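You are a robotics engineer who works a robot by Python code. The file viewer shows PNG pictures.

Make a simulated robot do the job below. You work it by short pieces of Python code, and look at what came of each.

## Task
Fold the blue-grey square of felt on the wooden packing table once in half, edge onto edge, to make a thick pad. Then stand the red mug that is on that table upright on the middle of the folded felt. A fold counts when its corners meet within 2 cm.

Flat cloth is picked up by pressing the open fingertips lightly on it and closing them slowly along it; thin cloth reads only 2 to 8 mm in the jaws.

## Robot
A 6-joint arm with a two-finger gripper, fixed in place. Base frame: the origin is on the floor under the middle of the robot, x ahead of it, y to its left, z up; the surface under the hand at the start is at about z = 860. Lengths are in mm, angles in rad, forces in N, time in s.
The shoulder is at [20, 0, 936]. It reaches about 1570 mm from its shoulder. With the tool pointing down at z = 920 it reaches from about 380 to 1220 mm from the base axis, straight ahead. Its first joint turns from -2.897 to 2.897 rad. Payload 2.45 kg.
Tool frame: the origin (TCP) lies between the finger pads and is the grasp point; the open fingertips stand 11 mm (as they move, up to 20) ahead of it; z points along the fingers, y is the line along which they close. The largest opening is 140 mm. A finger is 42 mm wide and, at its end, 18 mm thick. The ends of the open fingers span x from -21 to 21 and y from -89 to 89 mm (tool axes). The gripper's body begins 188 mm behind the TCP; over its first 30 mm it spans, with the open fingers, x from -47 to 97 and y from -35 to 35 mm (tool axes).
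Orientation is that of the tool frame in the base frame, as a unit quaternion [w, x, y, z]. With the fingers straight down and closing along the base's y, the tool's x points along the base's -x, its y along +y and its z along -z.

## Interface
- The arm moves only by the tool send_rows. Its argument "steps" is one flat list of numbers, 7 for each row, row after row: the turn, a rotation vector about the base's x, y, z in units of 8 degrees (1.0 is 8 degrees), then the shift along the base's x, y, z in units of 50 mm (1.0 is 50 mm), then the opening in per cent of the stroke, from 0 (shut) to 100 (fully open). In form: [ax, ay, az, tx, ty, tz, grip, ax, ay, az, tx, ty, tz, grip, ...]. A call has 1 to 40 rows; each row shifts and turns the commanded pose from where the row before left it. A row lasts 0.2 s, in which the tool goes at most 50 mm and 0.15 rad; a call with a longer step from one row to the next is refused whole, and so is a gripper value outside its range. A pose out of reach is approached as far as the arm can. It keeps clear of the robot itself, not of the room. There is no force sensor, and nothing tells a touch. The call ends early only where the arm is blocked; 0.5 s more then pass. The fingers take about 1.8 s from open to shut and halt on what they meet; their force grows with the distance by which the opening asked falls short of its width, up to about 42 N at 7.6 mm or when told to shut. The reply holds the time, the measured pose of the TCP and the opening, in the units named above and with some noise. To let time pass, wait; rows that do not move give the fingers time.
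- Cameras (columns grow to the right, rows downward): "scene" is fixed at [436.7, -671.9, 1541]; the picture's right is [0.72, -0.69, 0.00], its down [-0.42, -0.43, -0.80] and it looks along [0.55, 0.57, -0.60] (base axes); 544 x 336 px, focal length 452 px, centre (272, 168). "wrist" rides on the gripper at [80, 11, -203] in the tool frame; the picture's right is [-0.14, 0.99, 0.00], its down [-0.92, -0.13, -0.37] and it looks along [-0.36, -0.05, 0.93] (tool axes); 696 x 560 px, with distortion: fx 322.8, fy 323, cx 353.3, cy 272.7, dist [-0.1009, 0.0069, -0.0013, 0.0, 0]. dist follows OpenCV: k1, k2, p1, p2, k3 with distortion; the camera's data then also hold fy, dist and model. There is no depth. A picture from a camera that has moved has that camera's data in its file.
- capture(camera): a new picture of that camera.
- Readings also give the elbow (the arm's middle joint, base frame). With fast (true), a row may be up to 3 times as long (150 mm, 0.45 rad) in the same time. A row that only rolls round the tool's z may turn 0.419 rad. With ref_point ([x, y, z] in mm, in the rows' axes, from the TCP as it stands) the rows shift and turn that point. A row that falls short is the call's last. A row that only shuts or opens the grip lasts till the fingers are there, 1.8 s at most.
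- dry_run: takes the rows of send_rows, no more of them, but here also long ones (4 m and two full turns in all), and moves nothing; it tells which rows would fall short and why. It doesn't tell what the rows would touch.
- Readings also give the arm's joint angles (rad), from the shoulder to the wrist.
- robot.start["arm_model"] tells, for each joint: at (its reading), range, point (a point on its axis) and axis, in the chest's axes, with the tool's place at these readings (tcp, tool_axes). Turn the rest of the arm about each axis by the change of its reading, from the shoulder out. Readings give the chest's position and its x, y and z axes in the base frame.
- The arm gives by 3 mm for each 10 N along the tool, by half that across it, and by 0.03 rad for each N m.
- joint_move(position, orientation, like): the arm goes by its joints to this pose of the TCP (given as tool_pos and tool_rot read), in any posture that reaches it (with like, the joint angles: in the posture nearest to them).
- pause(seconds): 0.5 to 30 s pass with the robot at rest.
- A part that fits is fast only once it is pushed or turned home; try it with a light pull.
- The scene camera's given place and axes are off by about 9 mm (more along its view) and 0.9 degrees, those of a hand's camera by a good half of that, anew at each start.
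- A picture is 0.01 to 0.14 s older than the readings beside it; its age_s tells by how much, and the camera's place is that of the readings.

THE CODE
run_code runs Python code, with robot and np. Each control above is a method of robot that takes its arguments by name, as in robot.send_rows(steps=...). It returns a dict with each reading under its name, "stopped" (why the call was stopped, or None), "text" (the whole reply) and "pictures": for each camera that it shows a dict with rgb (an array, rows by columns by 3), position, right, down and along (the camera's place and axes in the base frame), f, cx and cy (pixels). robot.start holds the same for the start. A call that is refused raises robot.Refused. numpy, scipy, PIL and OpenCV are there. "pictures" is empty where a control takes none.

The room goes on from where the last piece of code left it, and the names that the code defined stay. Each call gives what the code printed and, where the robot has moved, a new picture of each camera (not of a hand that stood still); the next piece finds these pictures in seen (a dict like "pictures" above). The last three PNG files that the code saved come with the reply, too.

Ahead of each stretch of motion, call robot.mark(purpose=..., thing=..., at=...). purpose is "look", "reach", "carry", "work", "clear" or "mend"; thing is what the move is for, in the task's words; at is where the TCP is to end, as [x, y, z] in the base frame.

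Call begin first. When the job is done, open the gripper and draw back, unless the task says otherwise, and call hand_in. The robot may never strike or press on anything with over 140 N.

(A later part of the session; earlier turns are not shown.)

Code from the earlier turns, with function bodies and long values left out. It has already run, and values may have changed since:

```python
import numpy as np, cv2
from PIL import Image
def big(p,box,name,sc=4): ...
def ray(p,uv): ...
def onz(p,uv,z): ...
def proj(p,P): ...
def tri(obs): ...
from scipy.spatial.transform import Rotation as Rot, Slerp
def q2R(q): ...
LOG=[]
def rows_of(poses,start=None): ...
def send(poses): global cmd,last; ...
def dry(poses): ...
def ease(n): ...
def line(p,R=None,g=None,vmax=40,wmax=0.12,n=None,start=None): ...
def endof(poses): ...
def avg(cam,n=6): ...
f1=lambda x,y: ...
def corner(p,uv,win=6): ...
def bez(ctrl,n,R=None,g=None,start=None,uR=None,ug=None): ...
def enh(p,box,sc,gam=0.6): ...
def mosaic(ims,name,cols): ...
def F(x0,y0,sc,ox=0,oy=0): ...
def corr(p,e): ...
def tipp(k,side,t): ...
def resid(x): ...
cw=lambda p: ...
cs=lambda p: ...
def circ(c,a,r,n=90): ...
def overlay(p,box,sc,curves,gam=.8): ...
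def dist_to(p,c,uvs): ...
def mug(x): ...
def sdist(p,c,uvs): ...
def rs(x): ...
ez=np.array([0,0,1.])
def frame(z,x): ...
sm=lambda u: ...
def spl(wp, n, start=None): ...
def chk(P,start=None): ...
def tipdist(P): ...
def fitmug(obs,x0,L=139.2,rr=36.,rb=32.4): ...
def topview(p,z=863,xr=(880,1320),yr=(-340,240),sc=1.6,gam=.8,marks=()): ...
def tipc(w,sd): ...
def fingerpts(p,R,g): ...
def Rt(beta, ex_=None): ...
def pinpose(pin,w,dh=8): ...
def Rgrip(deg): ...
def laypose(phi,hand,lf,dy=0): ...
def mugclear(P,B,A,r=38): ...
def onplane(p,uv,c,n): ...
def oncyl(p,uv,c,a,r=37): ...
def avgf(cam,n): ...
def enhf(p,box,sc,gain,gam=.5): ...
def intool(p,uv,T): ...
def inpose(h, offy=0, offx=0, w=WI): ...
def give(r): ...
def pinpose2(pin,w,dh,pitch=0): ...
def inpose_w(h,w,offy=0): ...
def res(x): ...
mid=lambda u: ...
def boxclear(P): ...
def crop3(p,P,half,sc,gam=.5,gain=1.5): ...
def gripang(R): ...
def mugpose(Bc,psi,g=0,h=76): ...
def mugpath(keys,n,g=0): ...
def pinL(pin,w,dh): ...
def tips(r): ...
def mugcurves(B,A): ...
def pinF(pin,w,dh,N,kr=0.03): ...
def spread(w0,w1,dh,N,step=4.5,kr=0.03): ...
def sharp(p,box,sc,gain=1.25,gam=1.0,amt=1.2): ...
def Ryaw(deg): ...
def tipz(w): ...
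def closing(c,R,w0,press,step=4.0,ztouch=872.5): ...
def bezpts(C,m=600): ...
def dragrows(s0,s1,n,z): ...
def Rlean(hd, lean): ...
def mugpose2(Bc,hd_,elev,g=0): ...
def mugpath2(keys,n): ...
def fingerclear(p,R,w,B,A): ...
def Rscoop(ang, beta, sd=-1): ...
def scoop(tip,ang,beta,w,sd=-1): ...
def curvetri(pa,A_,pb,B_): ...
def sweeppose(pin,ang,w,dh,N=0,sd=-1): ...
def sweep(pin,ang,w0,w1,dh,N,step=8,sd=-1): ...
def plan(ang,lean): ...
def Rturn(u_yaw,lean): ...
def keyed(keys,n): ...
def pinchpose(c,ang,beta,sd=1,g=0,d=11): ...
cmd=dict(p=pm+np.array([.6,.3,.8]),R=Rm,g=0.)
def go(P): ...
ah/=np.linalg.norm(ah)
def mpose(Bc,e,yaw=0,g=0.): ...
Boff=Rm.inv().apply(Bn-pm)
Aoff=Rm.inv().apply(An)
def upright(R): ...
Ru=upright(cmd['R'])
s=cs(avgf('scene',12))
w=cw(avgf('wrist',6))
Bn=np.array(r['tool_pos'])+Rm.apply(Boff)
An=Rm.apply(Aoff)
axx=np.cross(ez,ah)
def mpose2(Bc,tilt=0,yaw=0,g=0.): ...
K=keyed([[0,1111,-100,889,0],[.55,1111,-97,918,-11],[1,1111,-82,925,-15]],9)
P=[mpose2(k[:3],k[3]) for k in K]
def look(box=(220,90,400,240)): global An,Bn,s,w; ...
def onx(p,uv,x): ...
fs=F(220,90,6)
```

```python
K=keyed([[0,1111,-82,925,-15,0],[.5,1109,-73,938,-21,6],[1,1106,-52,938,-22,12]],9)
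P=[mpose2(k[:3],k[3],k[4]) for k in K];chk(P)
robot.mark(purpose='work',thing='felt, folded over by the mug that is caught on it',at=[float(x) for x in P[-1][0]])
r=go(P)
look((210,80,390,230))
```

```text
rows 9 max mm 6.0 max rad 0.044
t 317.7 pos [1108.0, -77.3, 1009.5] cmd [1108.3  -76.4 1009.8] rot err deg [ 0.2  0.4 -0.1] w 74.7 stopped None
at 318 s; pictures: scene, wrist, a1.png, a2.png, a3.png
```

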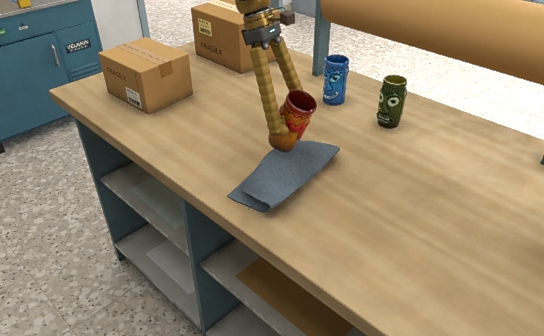

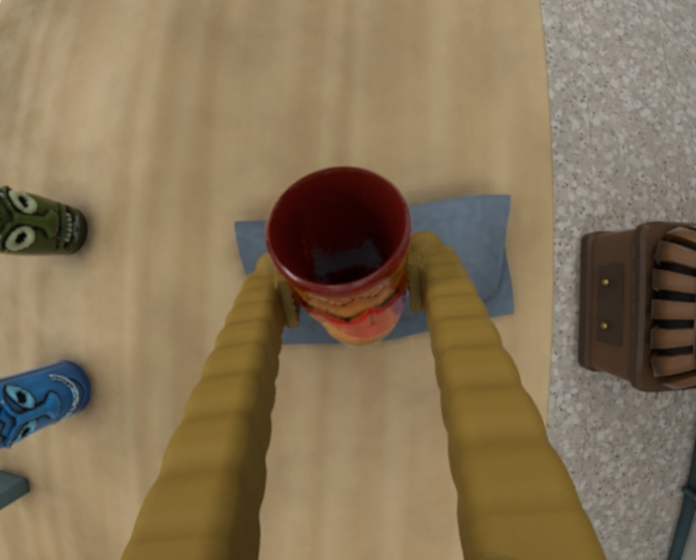

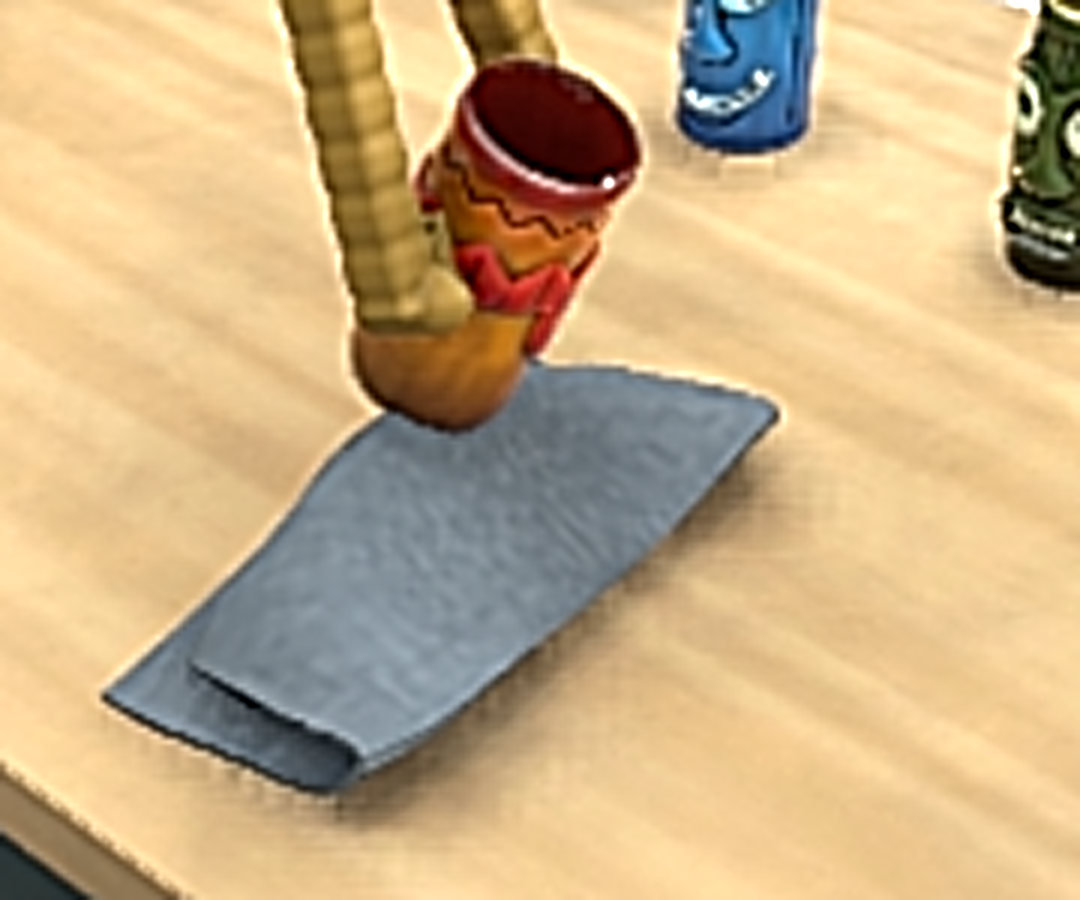

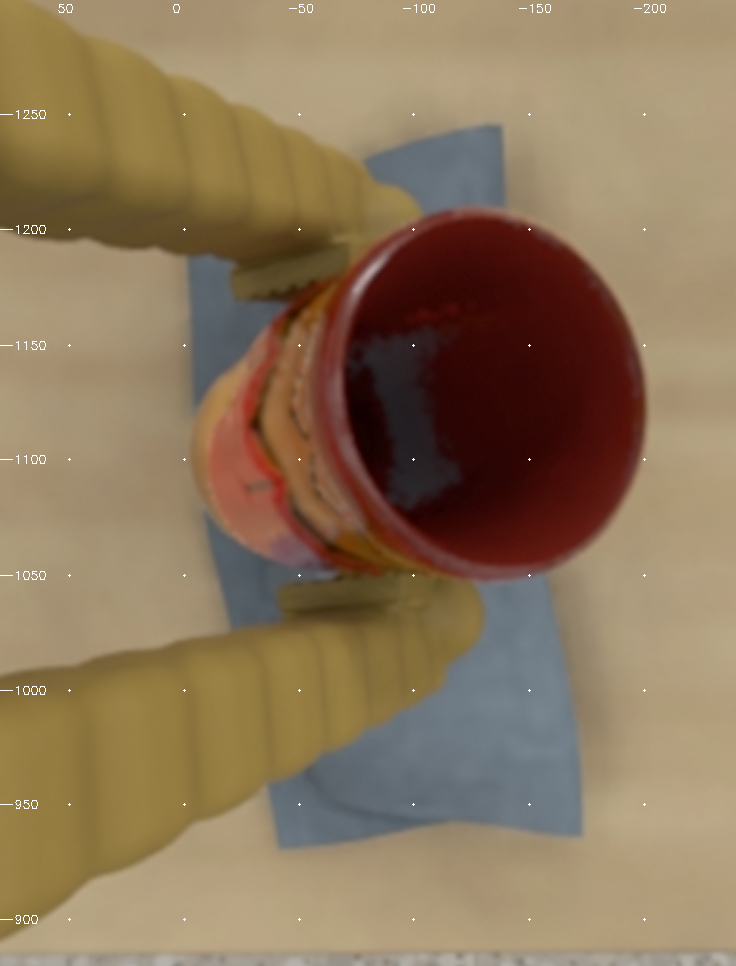

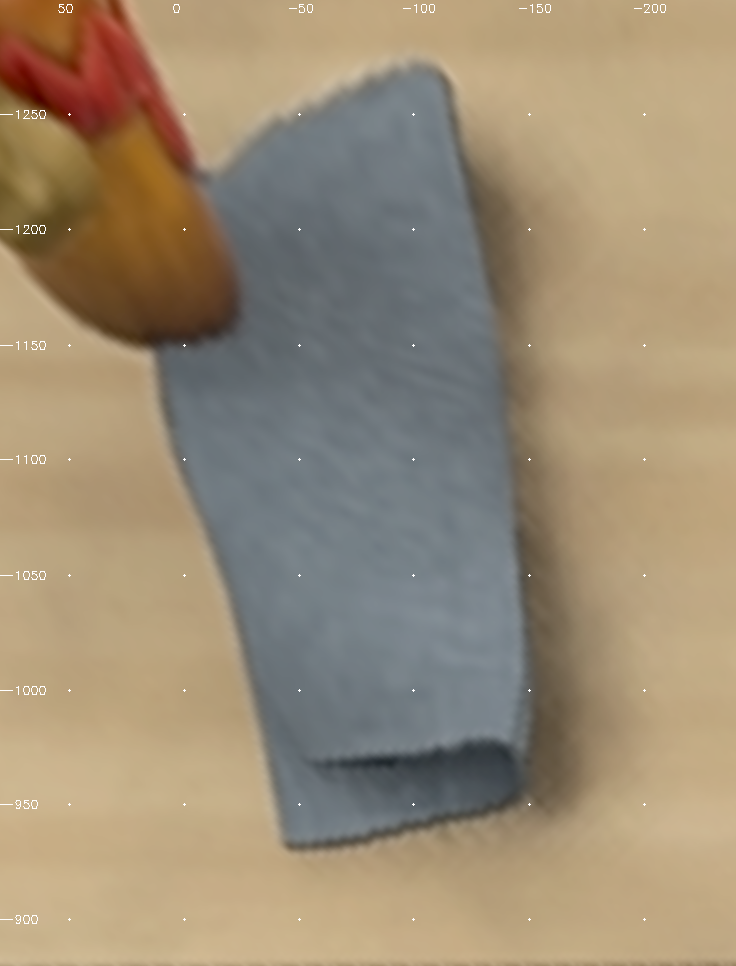

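```python
K=keyed([[0,1106,-52,938,-22,12],[.5,1106,-55,915,-16,12],[1,1106,-63,893,-6,11]],9)
P=[mpose2(k[:3],k[3],k[4]) for k in K];chk(P)
robot.mark(purpose='carry',thing='red mug',at=[float(x) for x in mpose2([1106,-70,873],0,11)[0]])
r=go(P)
look((210,80,390,230))
```

```text
rows 9 max mm 6.1 max rad 0.052
t 319.9 pos [1103.8, -69.1, 967.3] cmd [1105.1  -66.9  968.8] rot err deg [ 0. -0.  0.] w 74.7 stopped None
at 320 s; pictures: scene, wrist, a1.png, a2.png, a3.png
```

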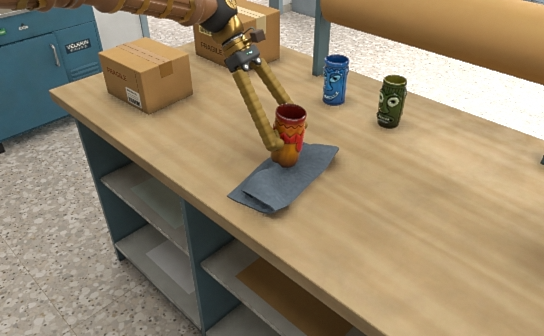

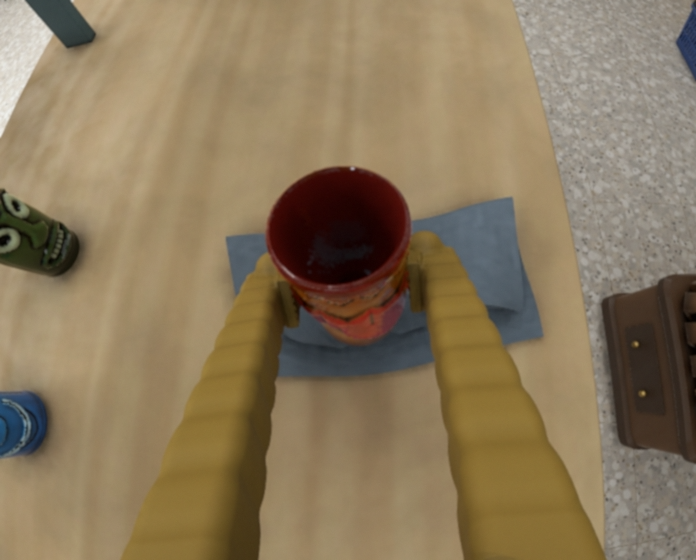

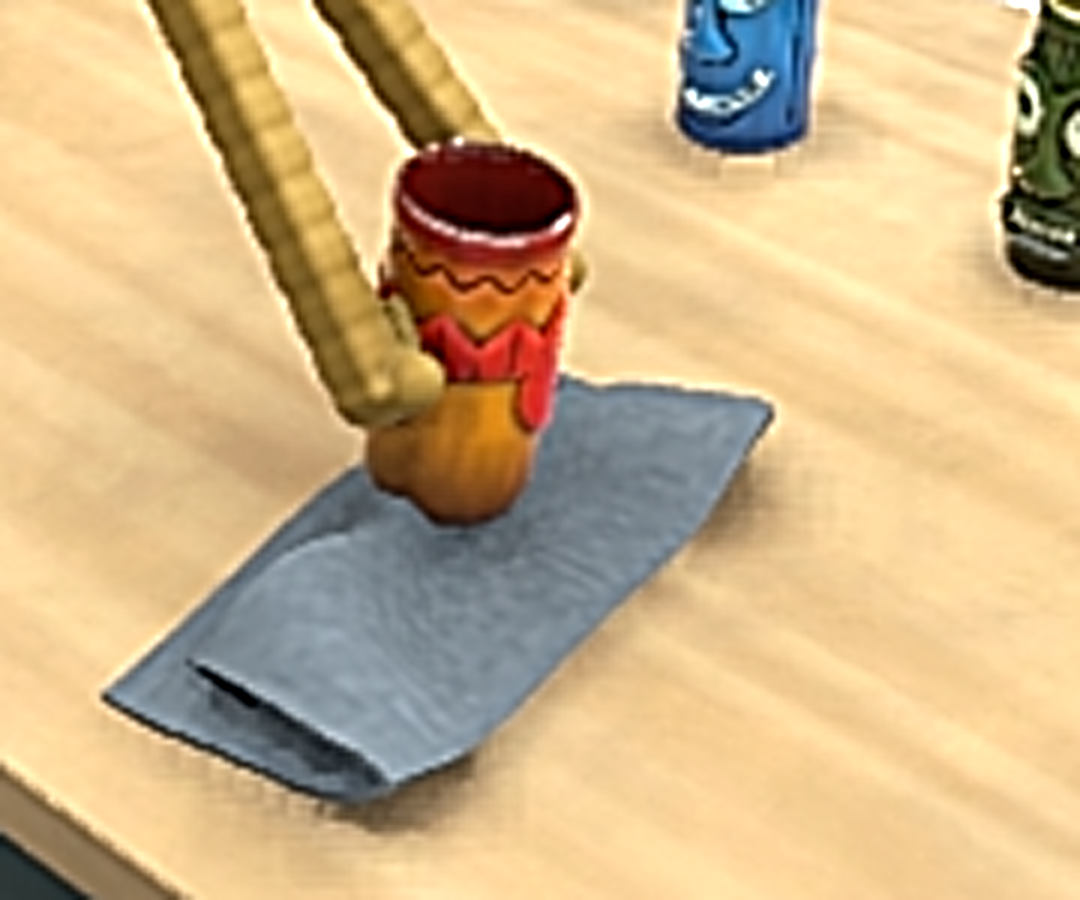

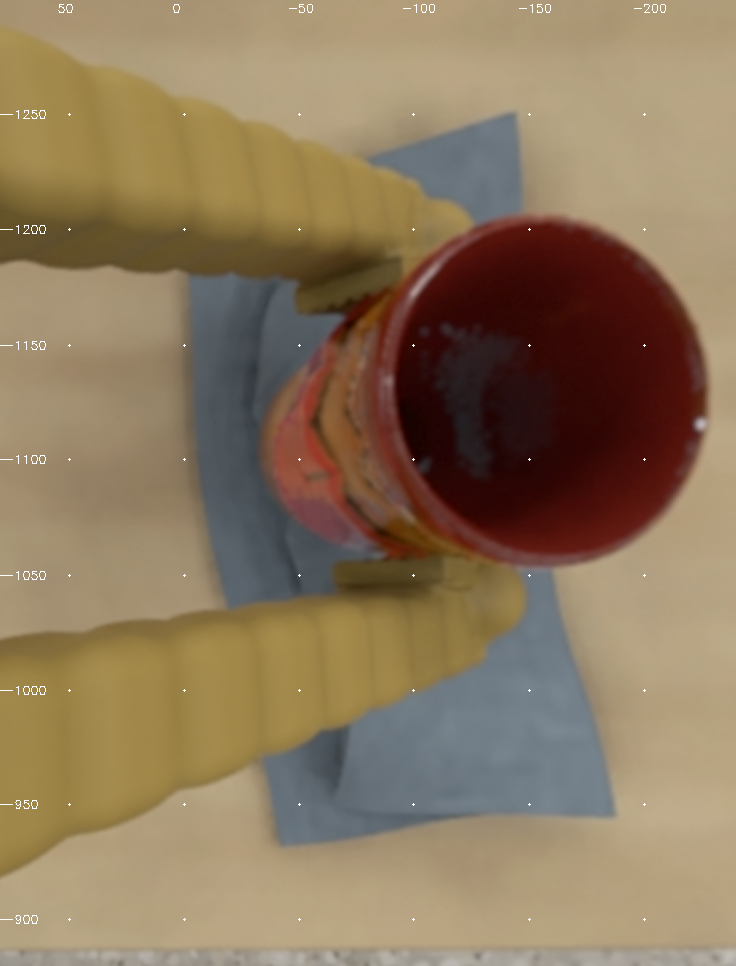

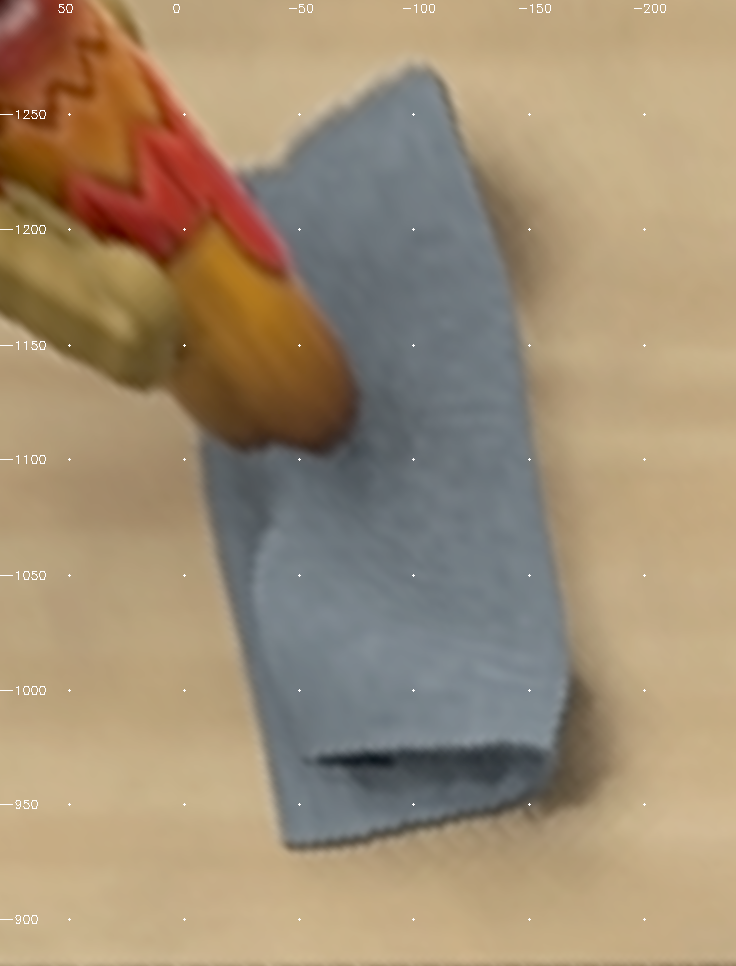

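```python
P=line(*mpose2([1104,-76,878],0,10)[:2],n=7);chk(P)
r=go(P);print(give(r))
look((210,90,390,230))
Rm=q2R(r['tool_rot']);Bn=np.array(r['tool_pos'])+Rm.apply(Boff);An=Rm.apply(Aoff);print(Bn,An)
mosaic([overlay(s,(255,95,335,190),8,mugcurves(Bn,An)),overlay(w,(240,155,460,385),3,mugcurves(Bn,An))],'a3.png',2)
```

```text
rows 7 max mm 3.6 max rad 0.024
t 321.7 pos [1102.8, -72.6, 957.3] cmd [1102.1  -71.9  953.8] rot err deg [0.6 0.1 0.2] w 74.7 stopped None
2.029806012037998
[1104.5  -75.9  881.5] [ 0. -0.  1.]
at 322 s; pictures: scene, wrist, a1.png, a2.png, a3.png
```

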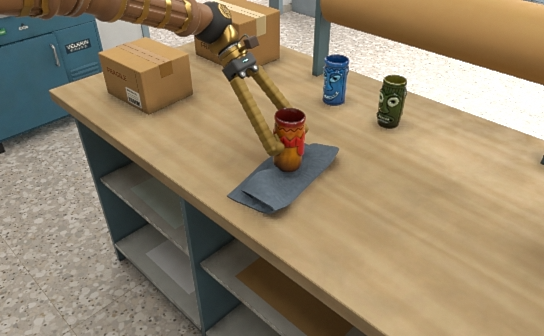

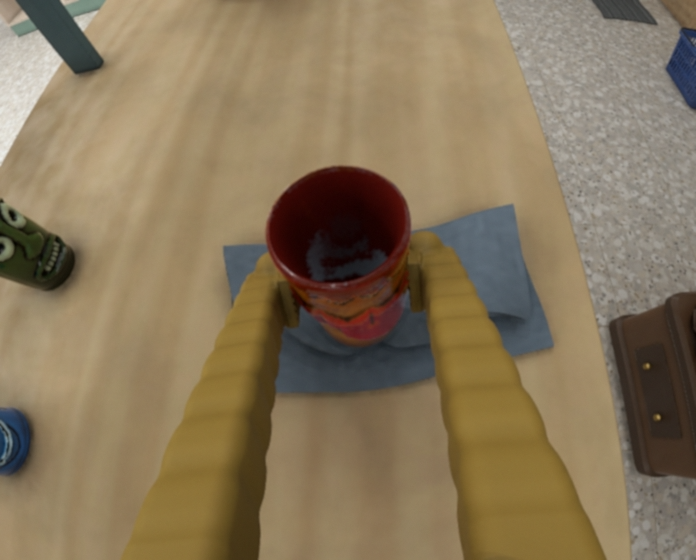

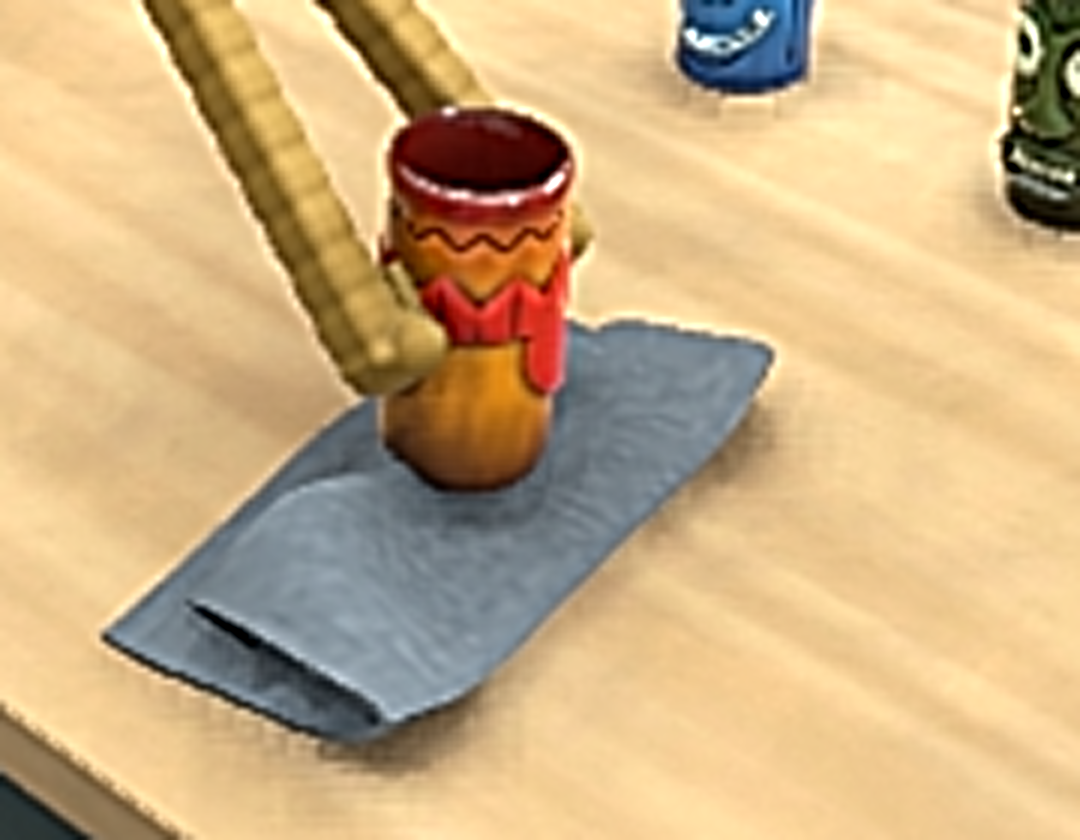

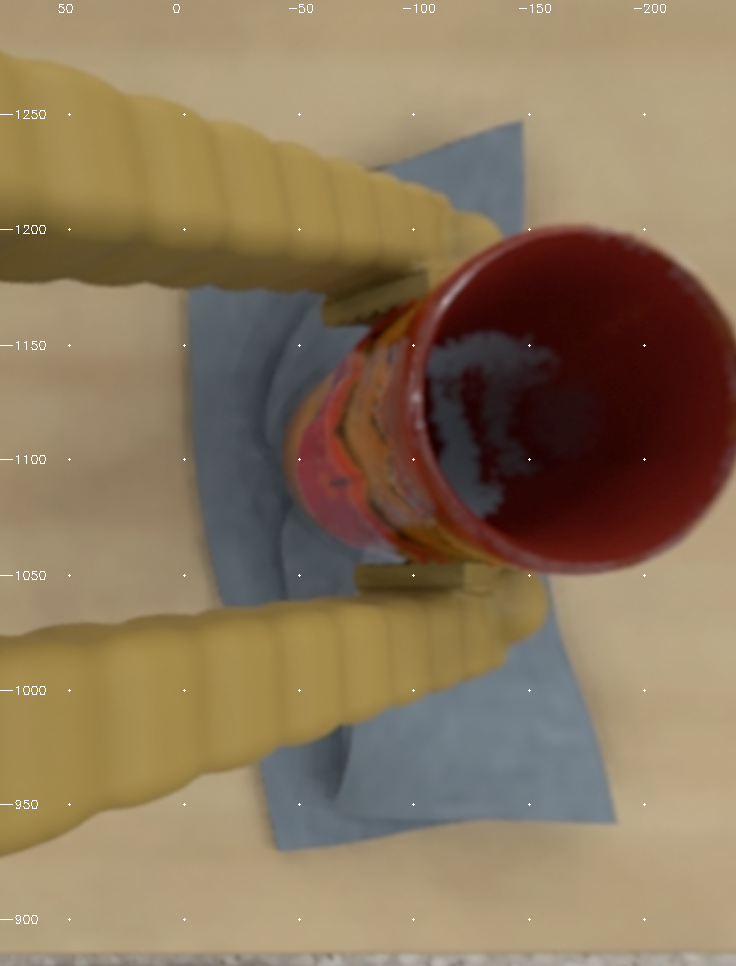

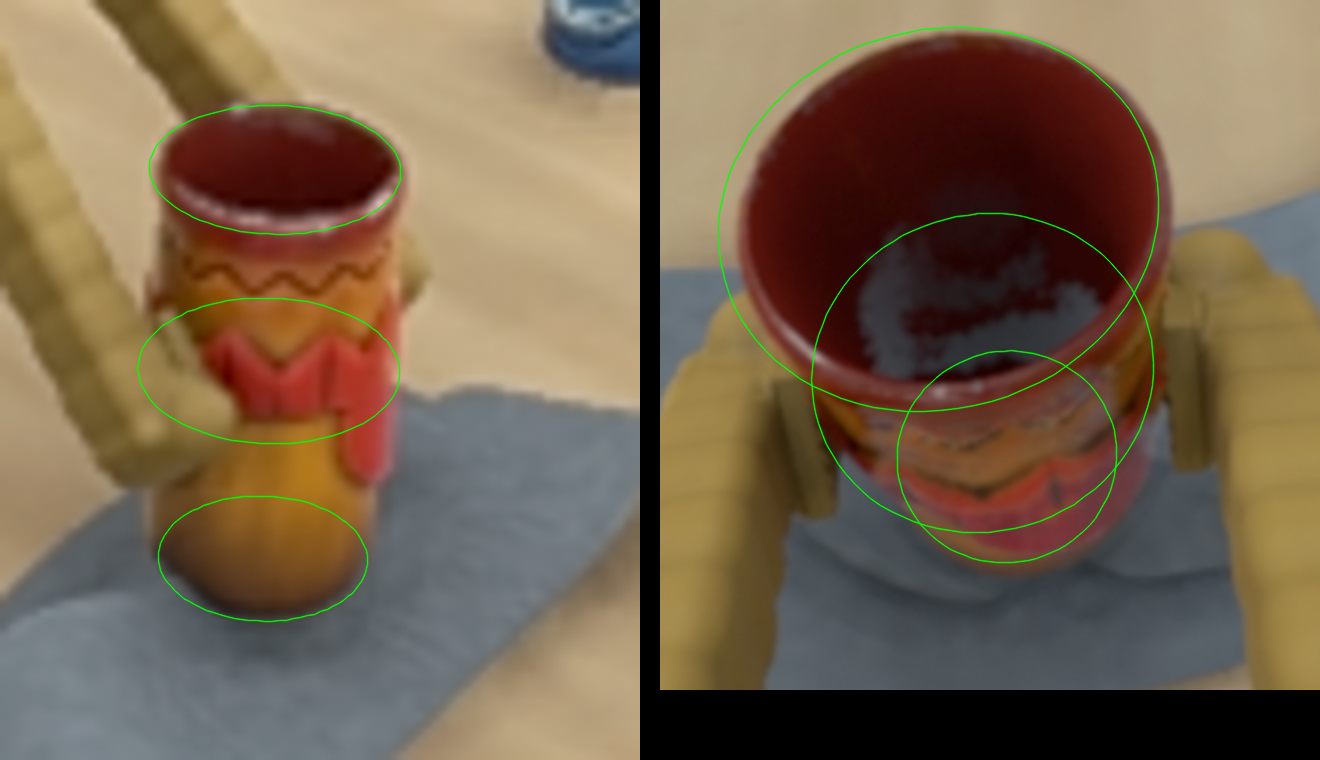

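```python
s=cs(avgf('scene',24));w=cw(avgf('wrist',12))
def loc(p,box,sc,lo=None,hi=None,amt=1.0):
    a=p['f32'][box[1]:box[3],box[0]:box[2]].astype(np.float32)
    a=cv2.resize(a,None,fx=sc,fy=sc,interpolation=cv2.INTER_CUBIC)
    a=a+amt*(a-cv2.GaussianBlur(a,(0,0),sc*1.5))
    m=(a[...,2]>a[...,0]+4);g=a[m].mean(1)
    lo=np.percentile(g,.5) if lo is None else lo;hi=np.percentile(g,99.5) if hi is None else hi
    return Image.fromarray(np.clip((a-lo*.85)/(hi*1.1-lo*.85)*255,0,255).astype(np.uint8))
loc(s,(222,135,345,220),9).save('a1.png')
loc(w,(265,285,445,400),6).save('a2.png')
loc(w,(430,190,570,370),5).save('a3.png')
```

```text
at 322 s; pictures: a1.png, a2.png, a3.png
```

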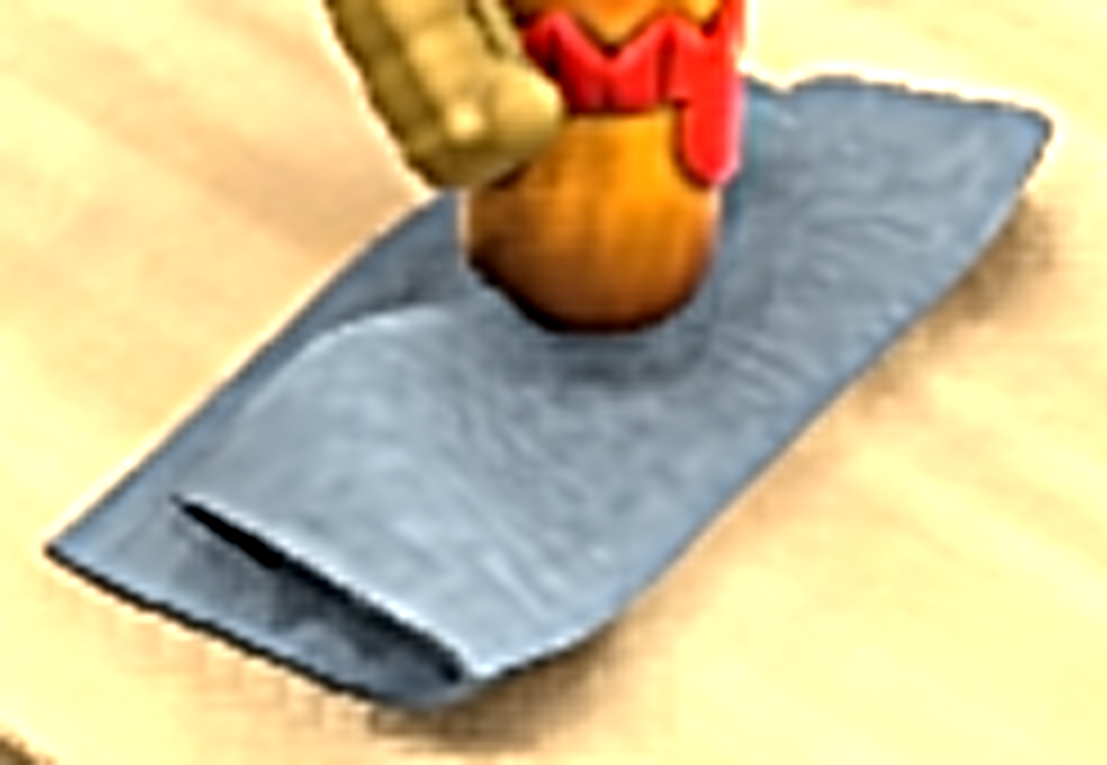

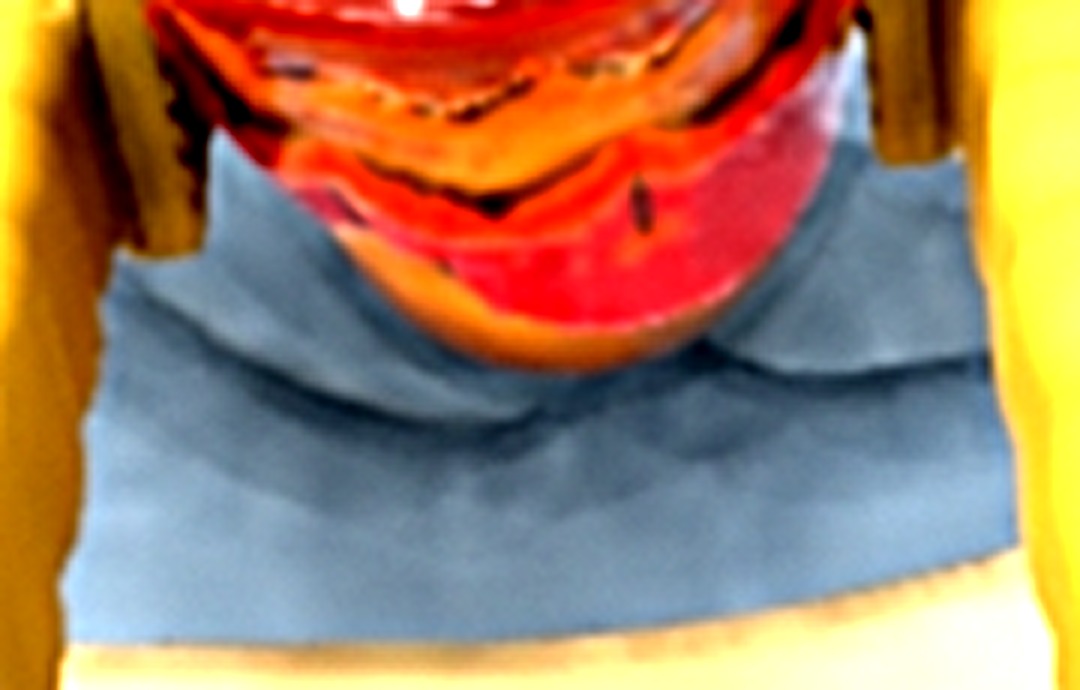

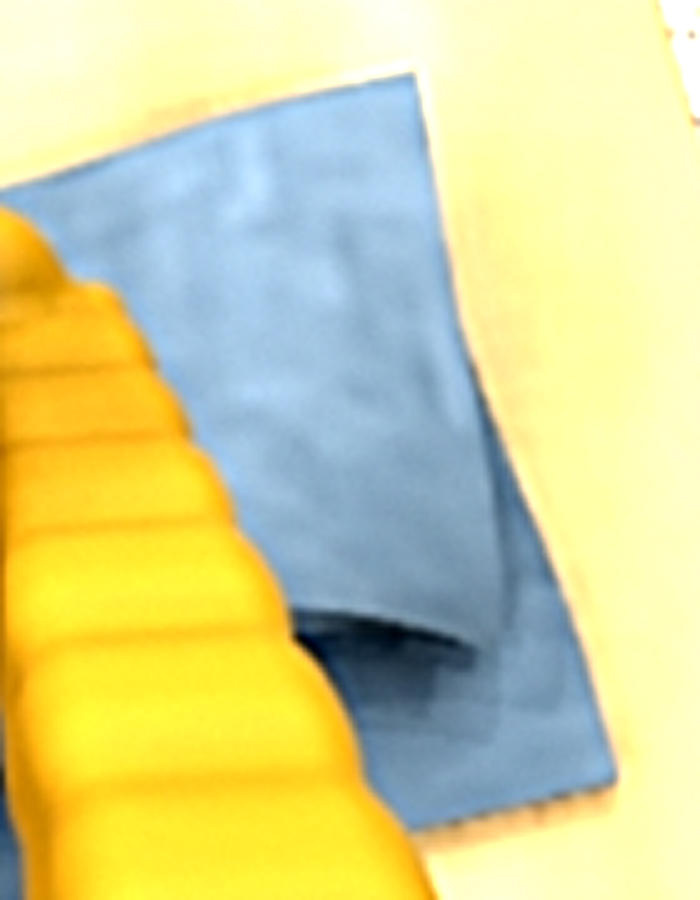

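```python
ims=[];ims2=[]
for q in LOG[-6:]:
    p=dict(q['pictures']['wrist']);p['f32']=p['rgb'].astype(np.float32)
    ims.append(loc(p,(270,285,440,385),4,amt=.5))
    p=dict(q['pictures']['scene']);p['f32']=p['rgb'].astype(np.float32)
    c=proj(cs(p),np.array([q['tool_pos']])-[0,0,76])[0].astype(int)
    ims2.append(loc(p,(c[0]-45,c[1]-25,c[0]+40,c[1]+30),8,amt=.5))
mosaic(ims,'a1.png',2);mosaic(ims2,'a2.png',2)
```

```text
Traceback (most recent call last):
  File "code179", line 4, in <module>
    p=dict(q['pictures']['wrist']);p['f32']=p['rgb'].astype(np.float32)
           ~~~~~~~~~~~~~^^^^^^^^^
KeyError: 'wrist'
at 322 s; pictures: none, as the robot has not moved
```

```python
import os,glob
fl=sorted(glob.glob('*.png'),key=os.path.getmtime);print(len(fl),fl[-20:])
```

```text
71 ['j9.png', 'k1.png', 'k2.png', 'k3.png', 'k4.png', 'k5.png', 'k6.png', 'k7.png', 'k8.png', 'k9.png', 'k10.png', 'k11.png', 'k12.png', 'k13.png', 'k14.png', 'k15.png', 'a4.png', 'a1.png', 'a2.png', 'a3.png']
at 322 s; pictures: none, as the robot has not moved
```

```python
K=keyed([[0,1104,-76,878],[.5,1103.5,-74,894],[1,1102,-60,896]],7)
P=[mpose2(k[:3],0,10) for k in K];chk(P)
robot.mark(purpose='mend',thing='pleat of the felt under the red mug',at=[float(x) for x in P[-1][0]])
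r=go(P);print(give(r))
def look2():
    global s,w
    s=cs(avgf('scene',16));w=cw(avgf('wrist',10))
    loc(s,(218,130,345,220),9).save('a1.png')
    loc(w,(215,190,575,410),3.5).save('a2.png')
    topview(w,866,xr=(880,1300),yr=(-240,80),sc=2.3).save('a3.png')
look2()
```

```text
rows 7 max mm 6.3 max rad 0.0
t 323.4 pos [1099.0, -56.9, 969.7] cmd [1100.1  -55.9  971.8] rot err deg [0.4 0.3 0.1] w 74.7 stopped None
-2.054105254880487
at 325 s; pictures: scene, wrist, a1.png, a2.png, a3.png
```

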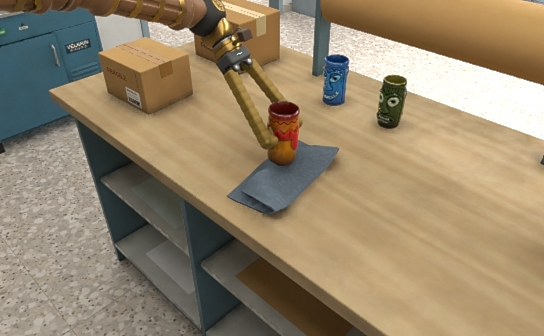

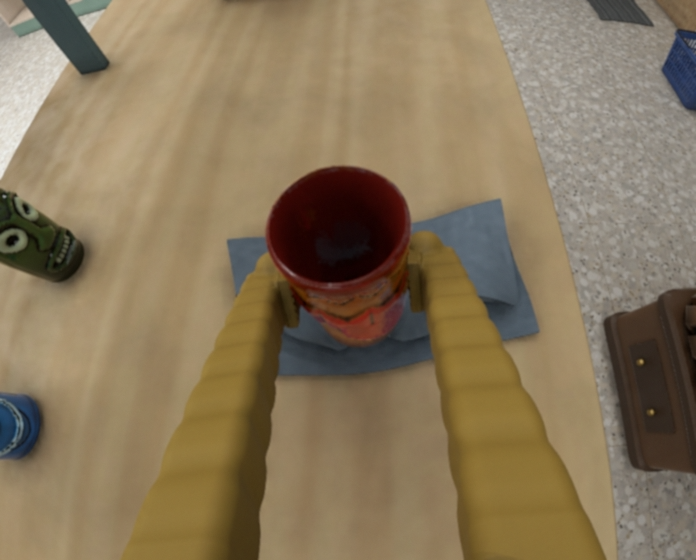

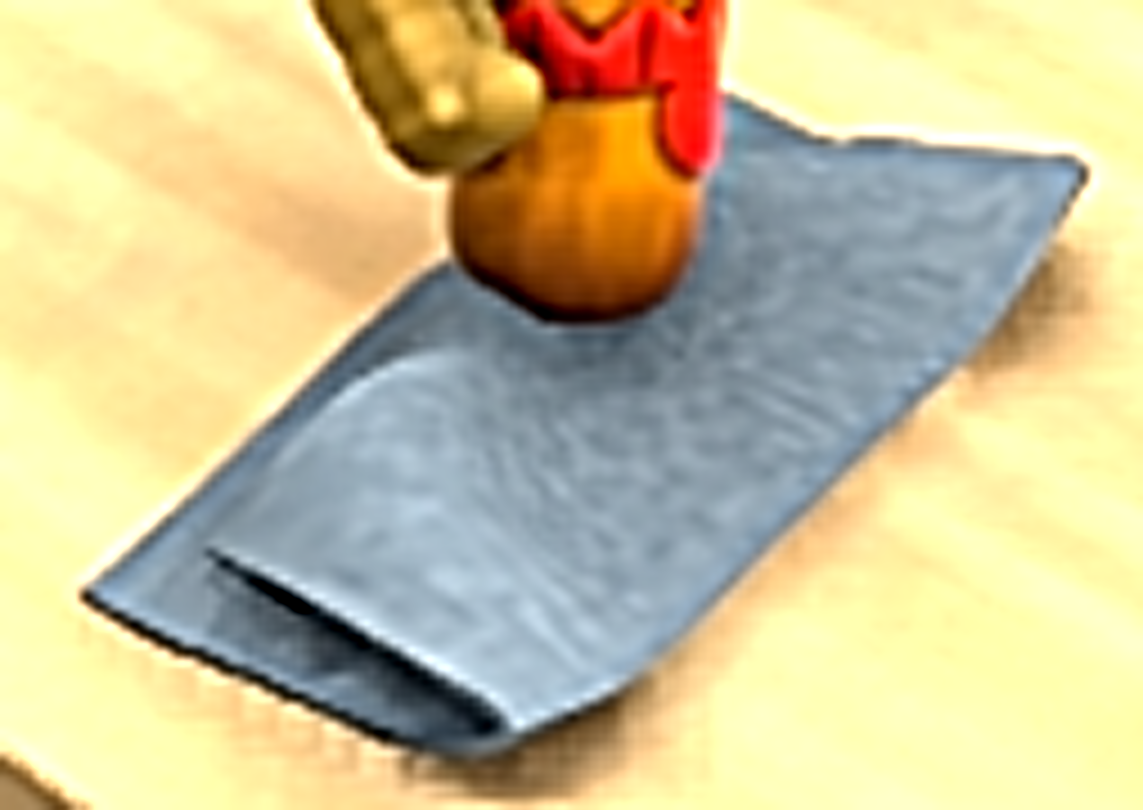

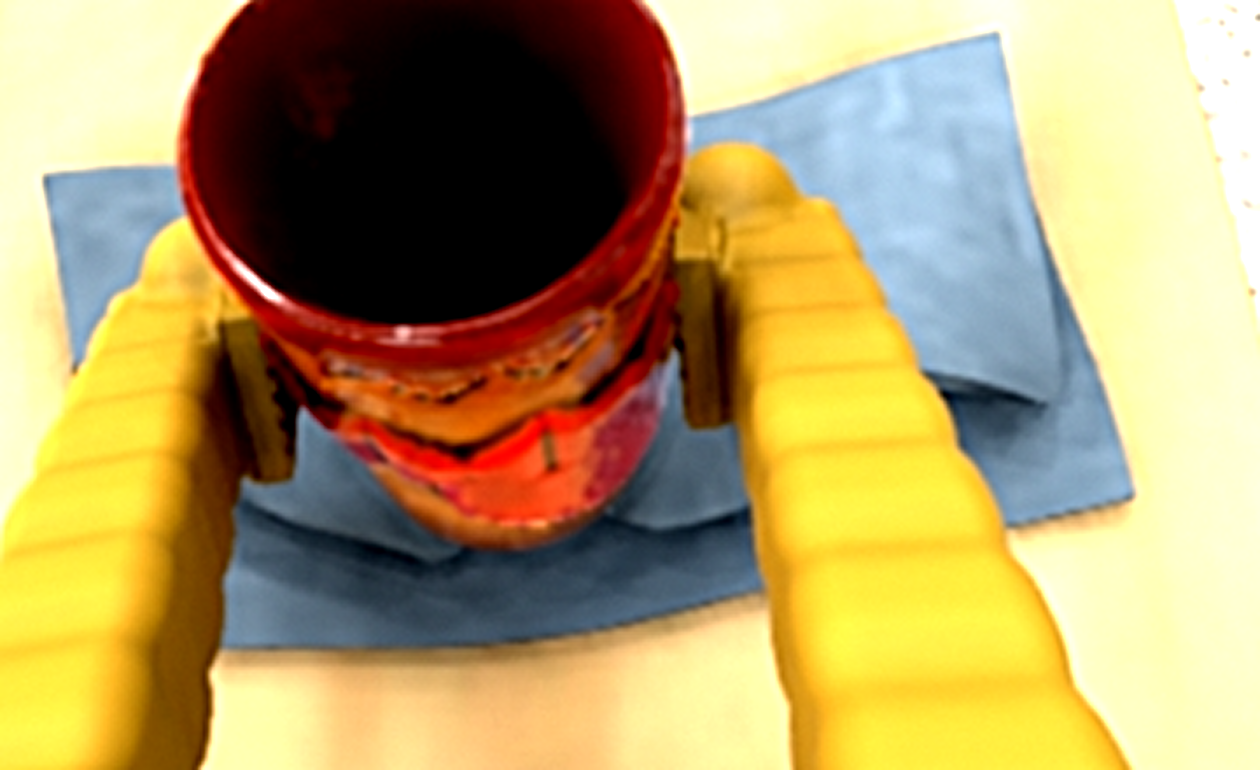

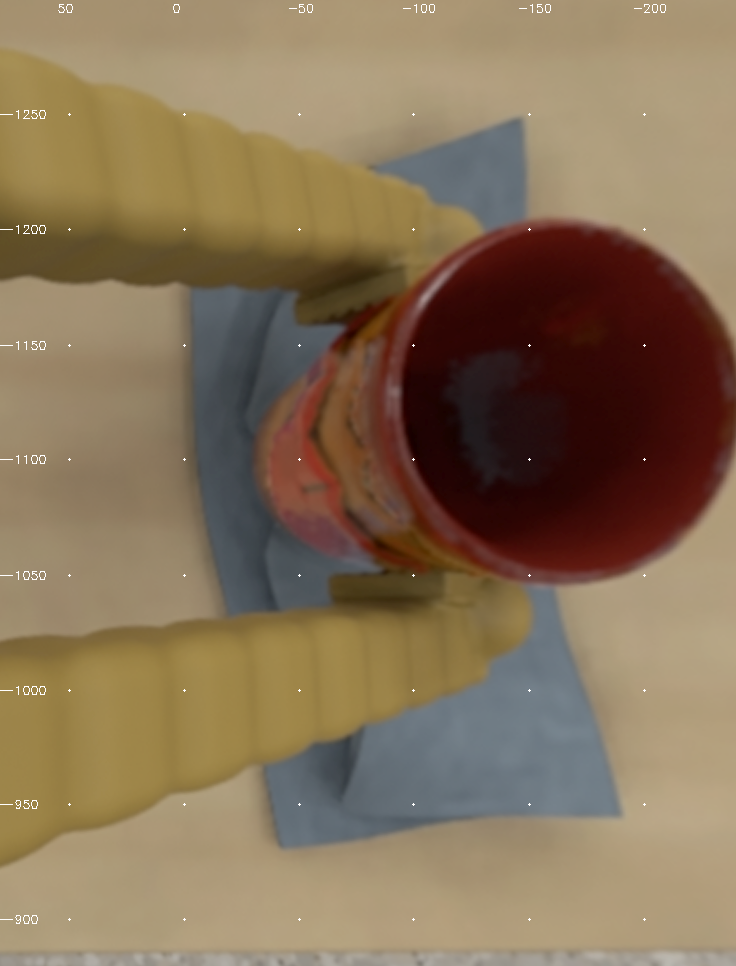

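```python
P=line(*mpose2([1101,-68,881.5],0,10)[:2],n=6)
robot.mark(purpose='carry',thing='red mug',at=[float(x) for x in P[-1][0]])
r=go(P);print(give(r),np.array(r['tool_pos'])-cmd['p'])
look2()
print(np.mean([np.array(robot.capture(camera='wrist')['pictures']['wrist']['position']) for i in range(10)],0)-(cmd['p']+cmd['R'].apply([80,11,-203])))
```

```text
t 326.7 pos [1098.2, -64.4, 957.6] cmd [1099.1  -63.9  957.3] rot err deg [0.5 0.4 0.1] w 74.7 stopped None
-0.002621690269182026 [-0.9 -0.5  0.3]
[-2.4 -2.8  2.8]
at 327 s; pictures: scene, wrist, a1.png, a2.png, a3.png
```

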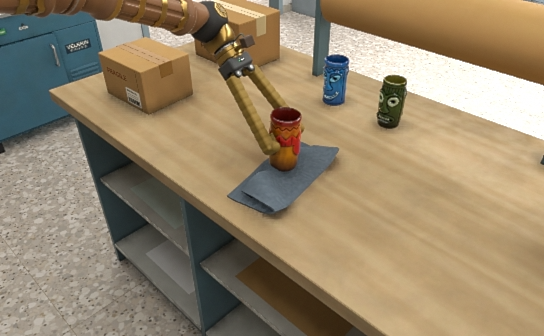

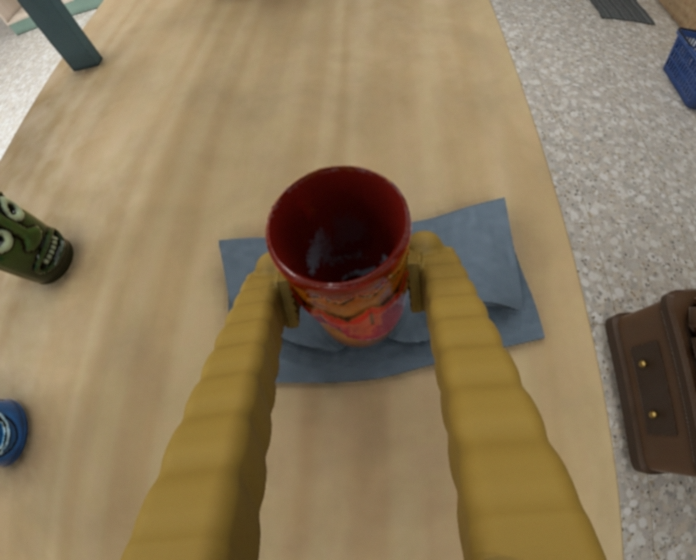

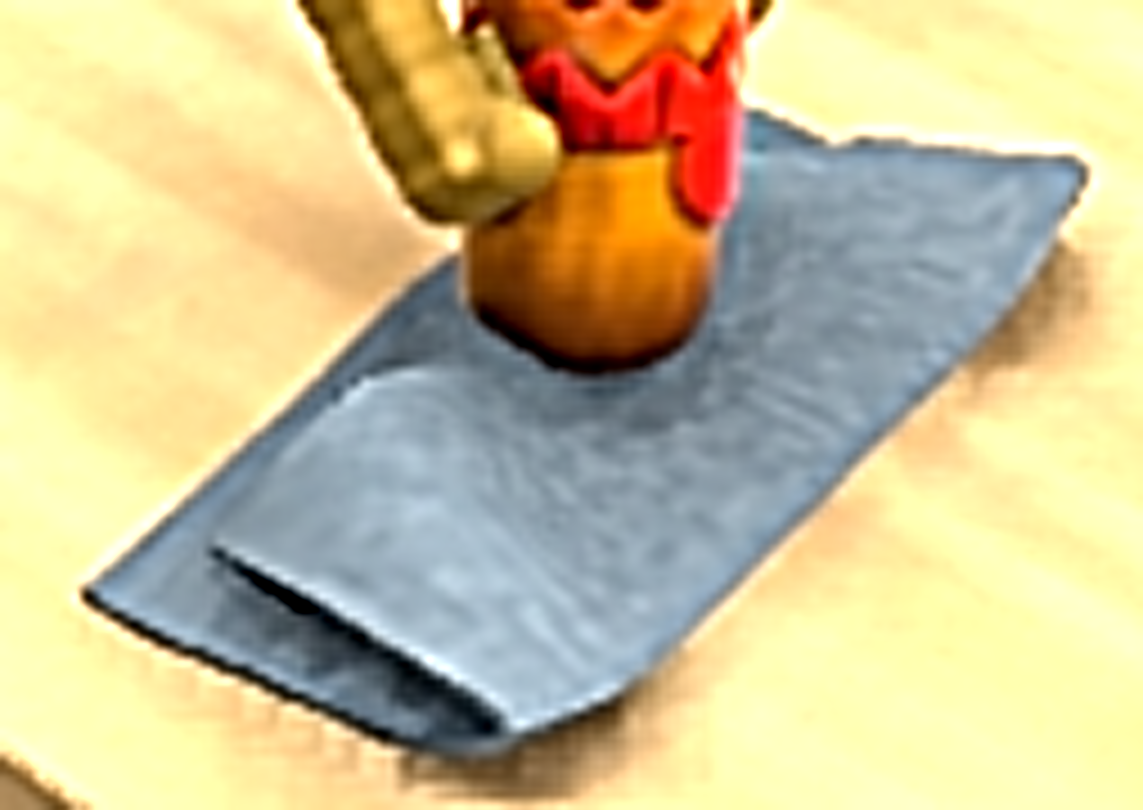

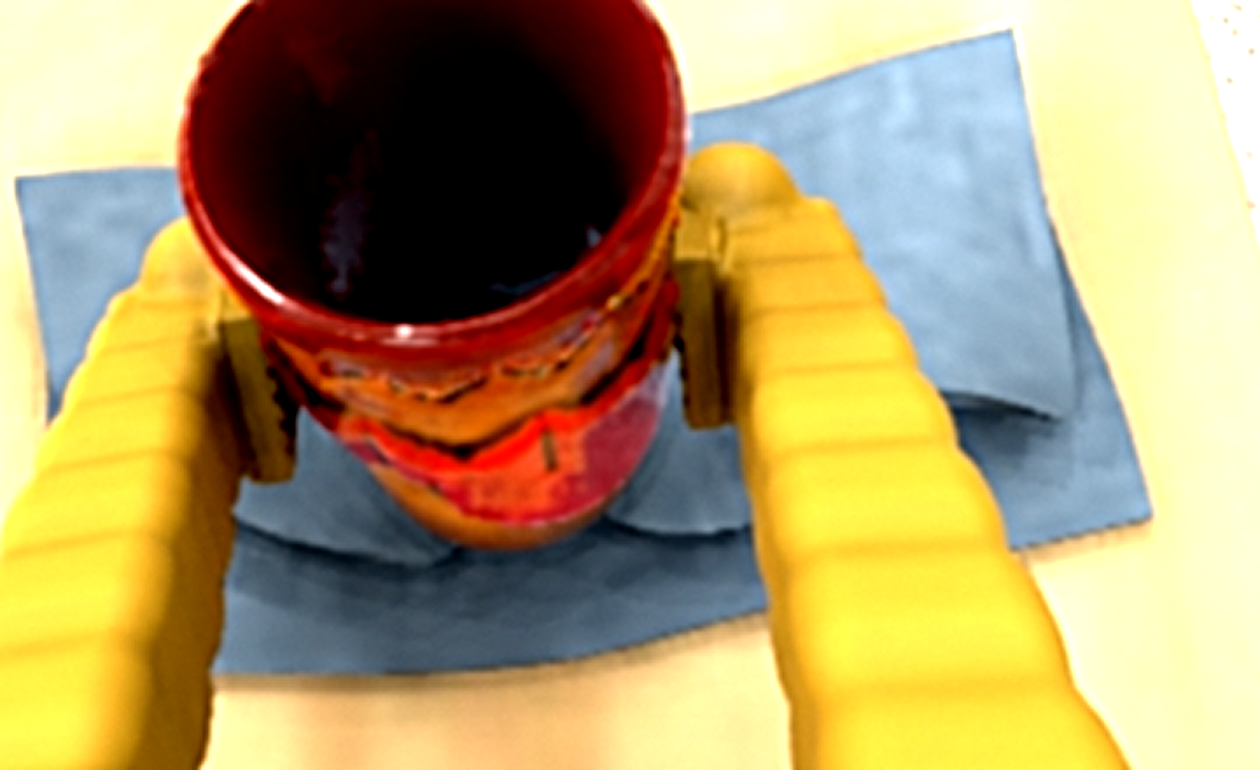

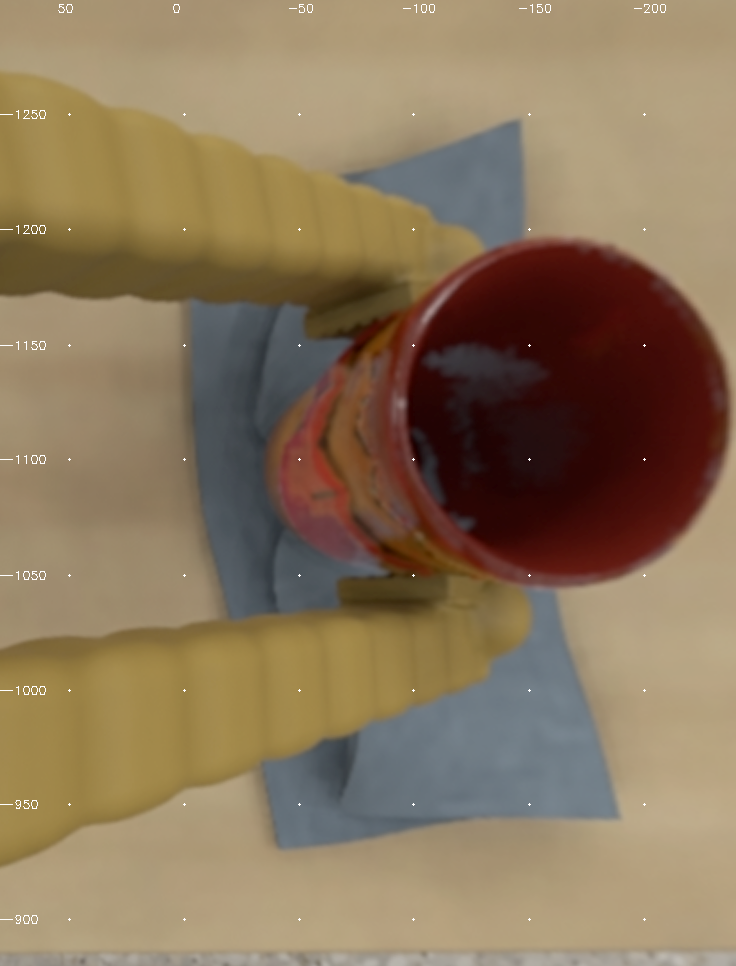

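```python
def campose(n):
    ps=[robot.capture(camera='wrist')['pictures']['wrist'] for i in range(n)]
    Ps=np.array([p['position'] for p in ps]);Rs=Rot.from_matrix([np.stack([p['right'],p['down'],p['along']],1) for p in ps])
    return Ps,Rs
Ps,Rs=campose(30)
print(Ps.std(0),np.degrees((Rs*Rs.mean().inv()).as_rotvec()).std(0))
p=robot.start['pictures']['wrist'] if 'pictures' in robot.start else None
Rst=q2R(robot.start['tool_rot'])
print(Rst.inv().apply(np.array(p['position'])-np.array(robot.start['tool_pos'])),(Rst.inv().as_matrix()@np.stack([p['right'],p['down'],p['along']],1)).round(4).tolist())
Ccam=Rst.inv().apply(np.array(p['position'])-np.array(robot.start['tool_pos']));Rcam=Rst.inv()*Rot.from_matrix(np.stack([p['right'],p['down'],p['along']],1))
def meas(n=30):
    Ps,Rs=campose(n);Rt=Rs*Rcam.inv();T=Ps-Rt.apply(Ccam)
    print('dp',(T.mean(0)-cmd['p']).round(2).tolist(),'sd',T.std(0).round(2).tolist(),'drot',np.degrees((Rt.mean()*cmd['R'].inv()).as_rotvec()).round(2).tolist())
    return T.mean(0),Rt.mean()
meas()
```

```text
[0. 0. 0.] [0. 0. 0.]
[  81.7   10.4 -203.8] [[-0.1355, -0.9207, -0.3661], [0.9908, -0.1266, -0.0482], [-0.002, -0.3692, 0.9293]]
dp [-3.4, -0.36, 0.26] sd [0.0, 0.0, 0.0] drot [0.49, 0.19, 0.23]
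at 327 s; pictures: none, as the robot has not moved
```

```python
hd=Rot.from_rotvec([0,0,np.radians(10)]).apply(ah)
def rock(th,zS=881.5,d=22,B0=np.array([1101,-68,0.])):
    S=B0+d*hd+zS*ez;t=np.radians(th)
    return mpose2(S-d*np.cos(t)*hd-d*np.sin(t)*ez,-th,10)
P=[rock(6*u) for u in ease(4)]
robot.mark(purpose='carry',thing='red mug',at=[float(x) for x in P[-1][0]])
r=go(P);print(give(r),np.array(r['tool_pos'])-cmd['p'])
look2()
```

```text
t 327.9 pos [1097.5, -71.9, 955.5] cmd [1100.   -71.7  955. ] rot err deg [ 0.4 -0.4  0. ] w 74.7 stopped None
0.4566435267399153 [-2.5 -0.2  0.5]
at 328 s; pictures: scene, wrist, a1.png, a2.png, a3.png
```

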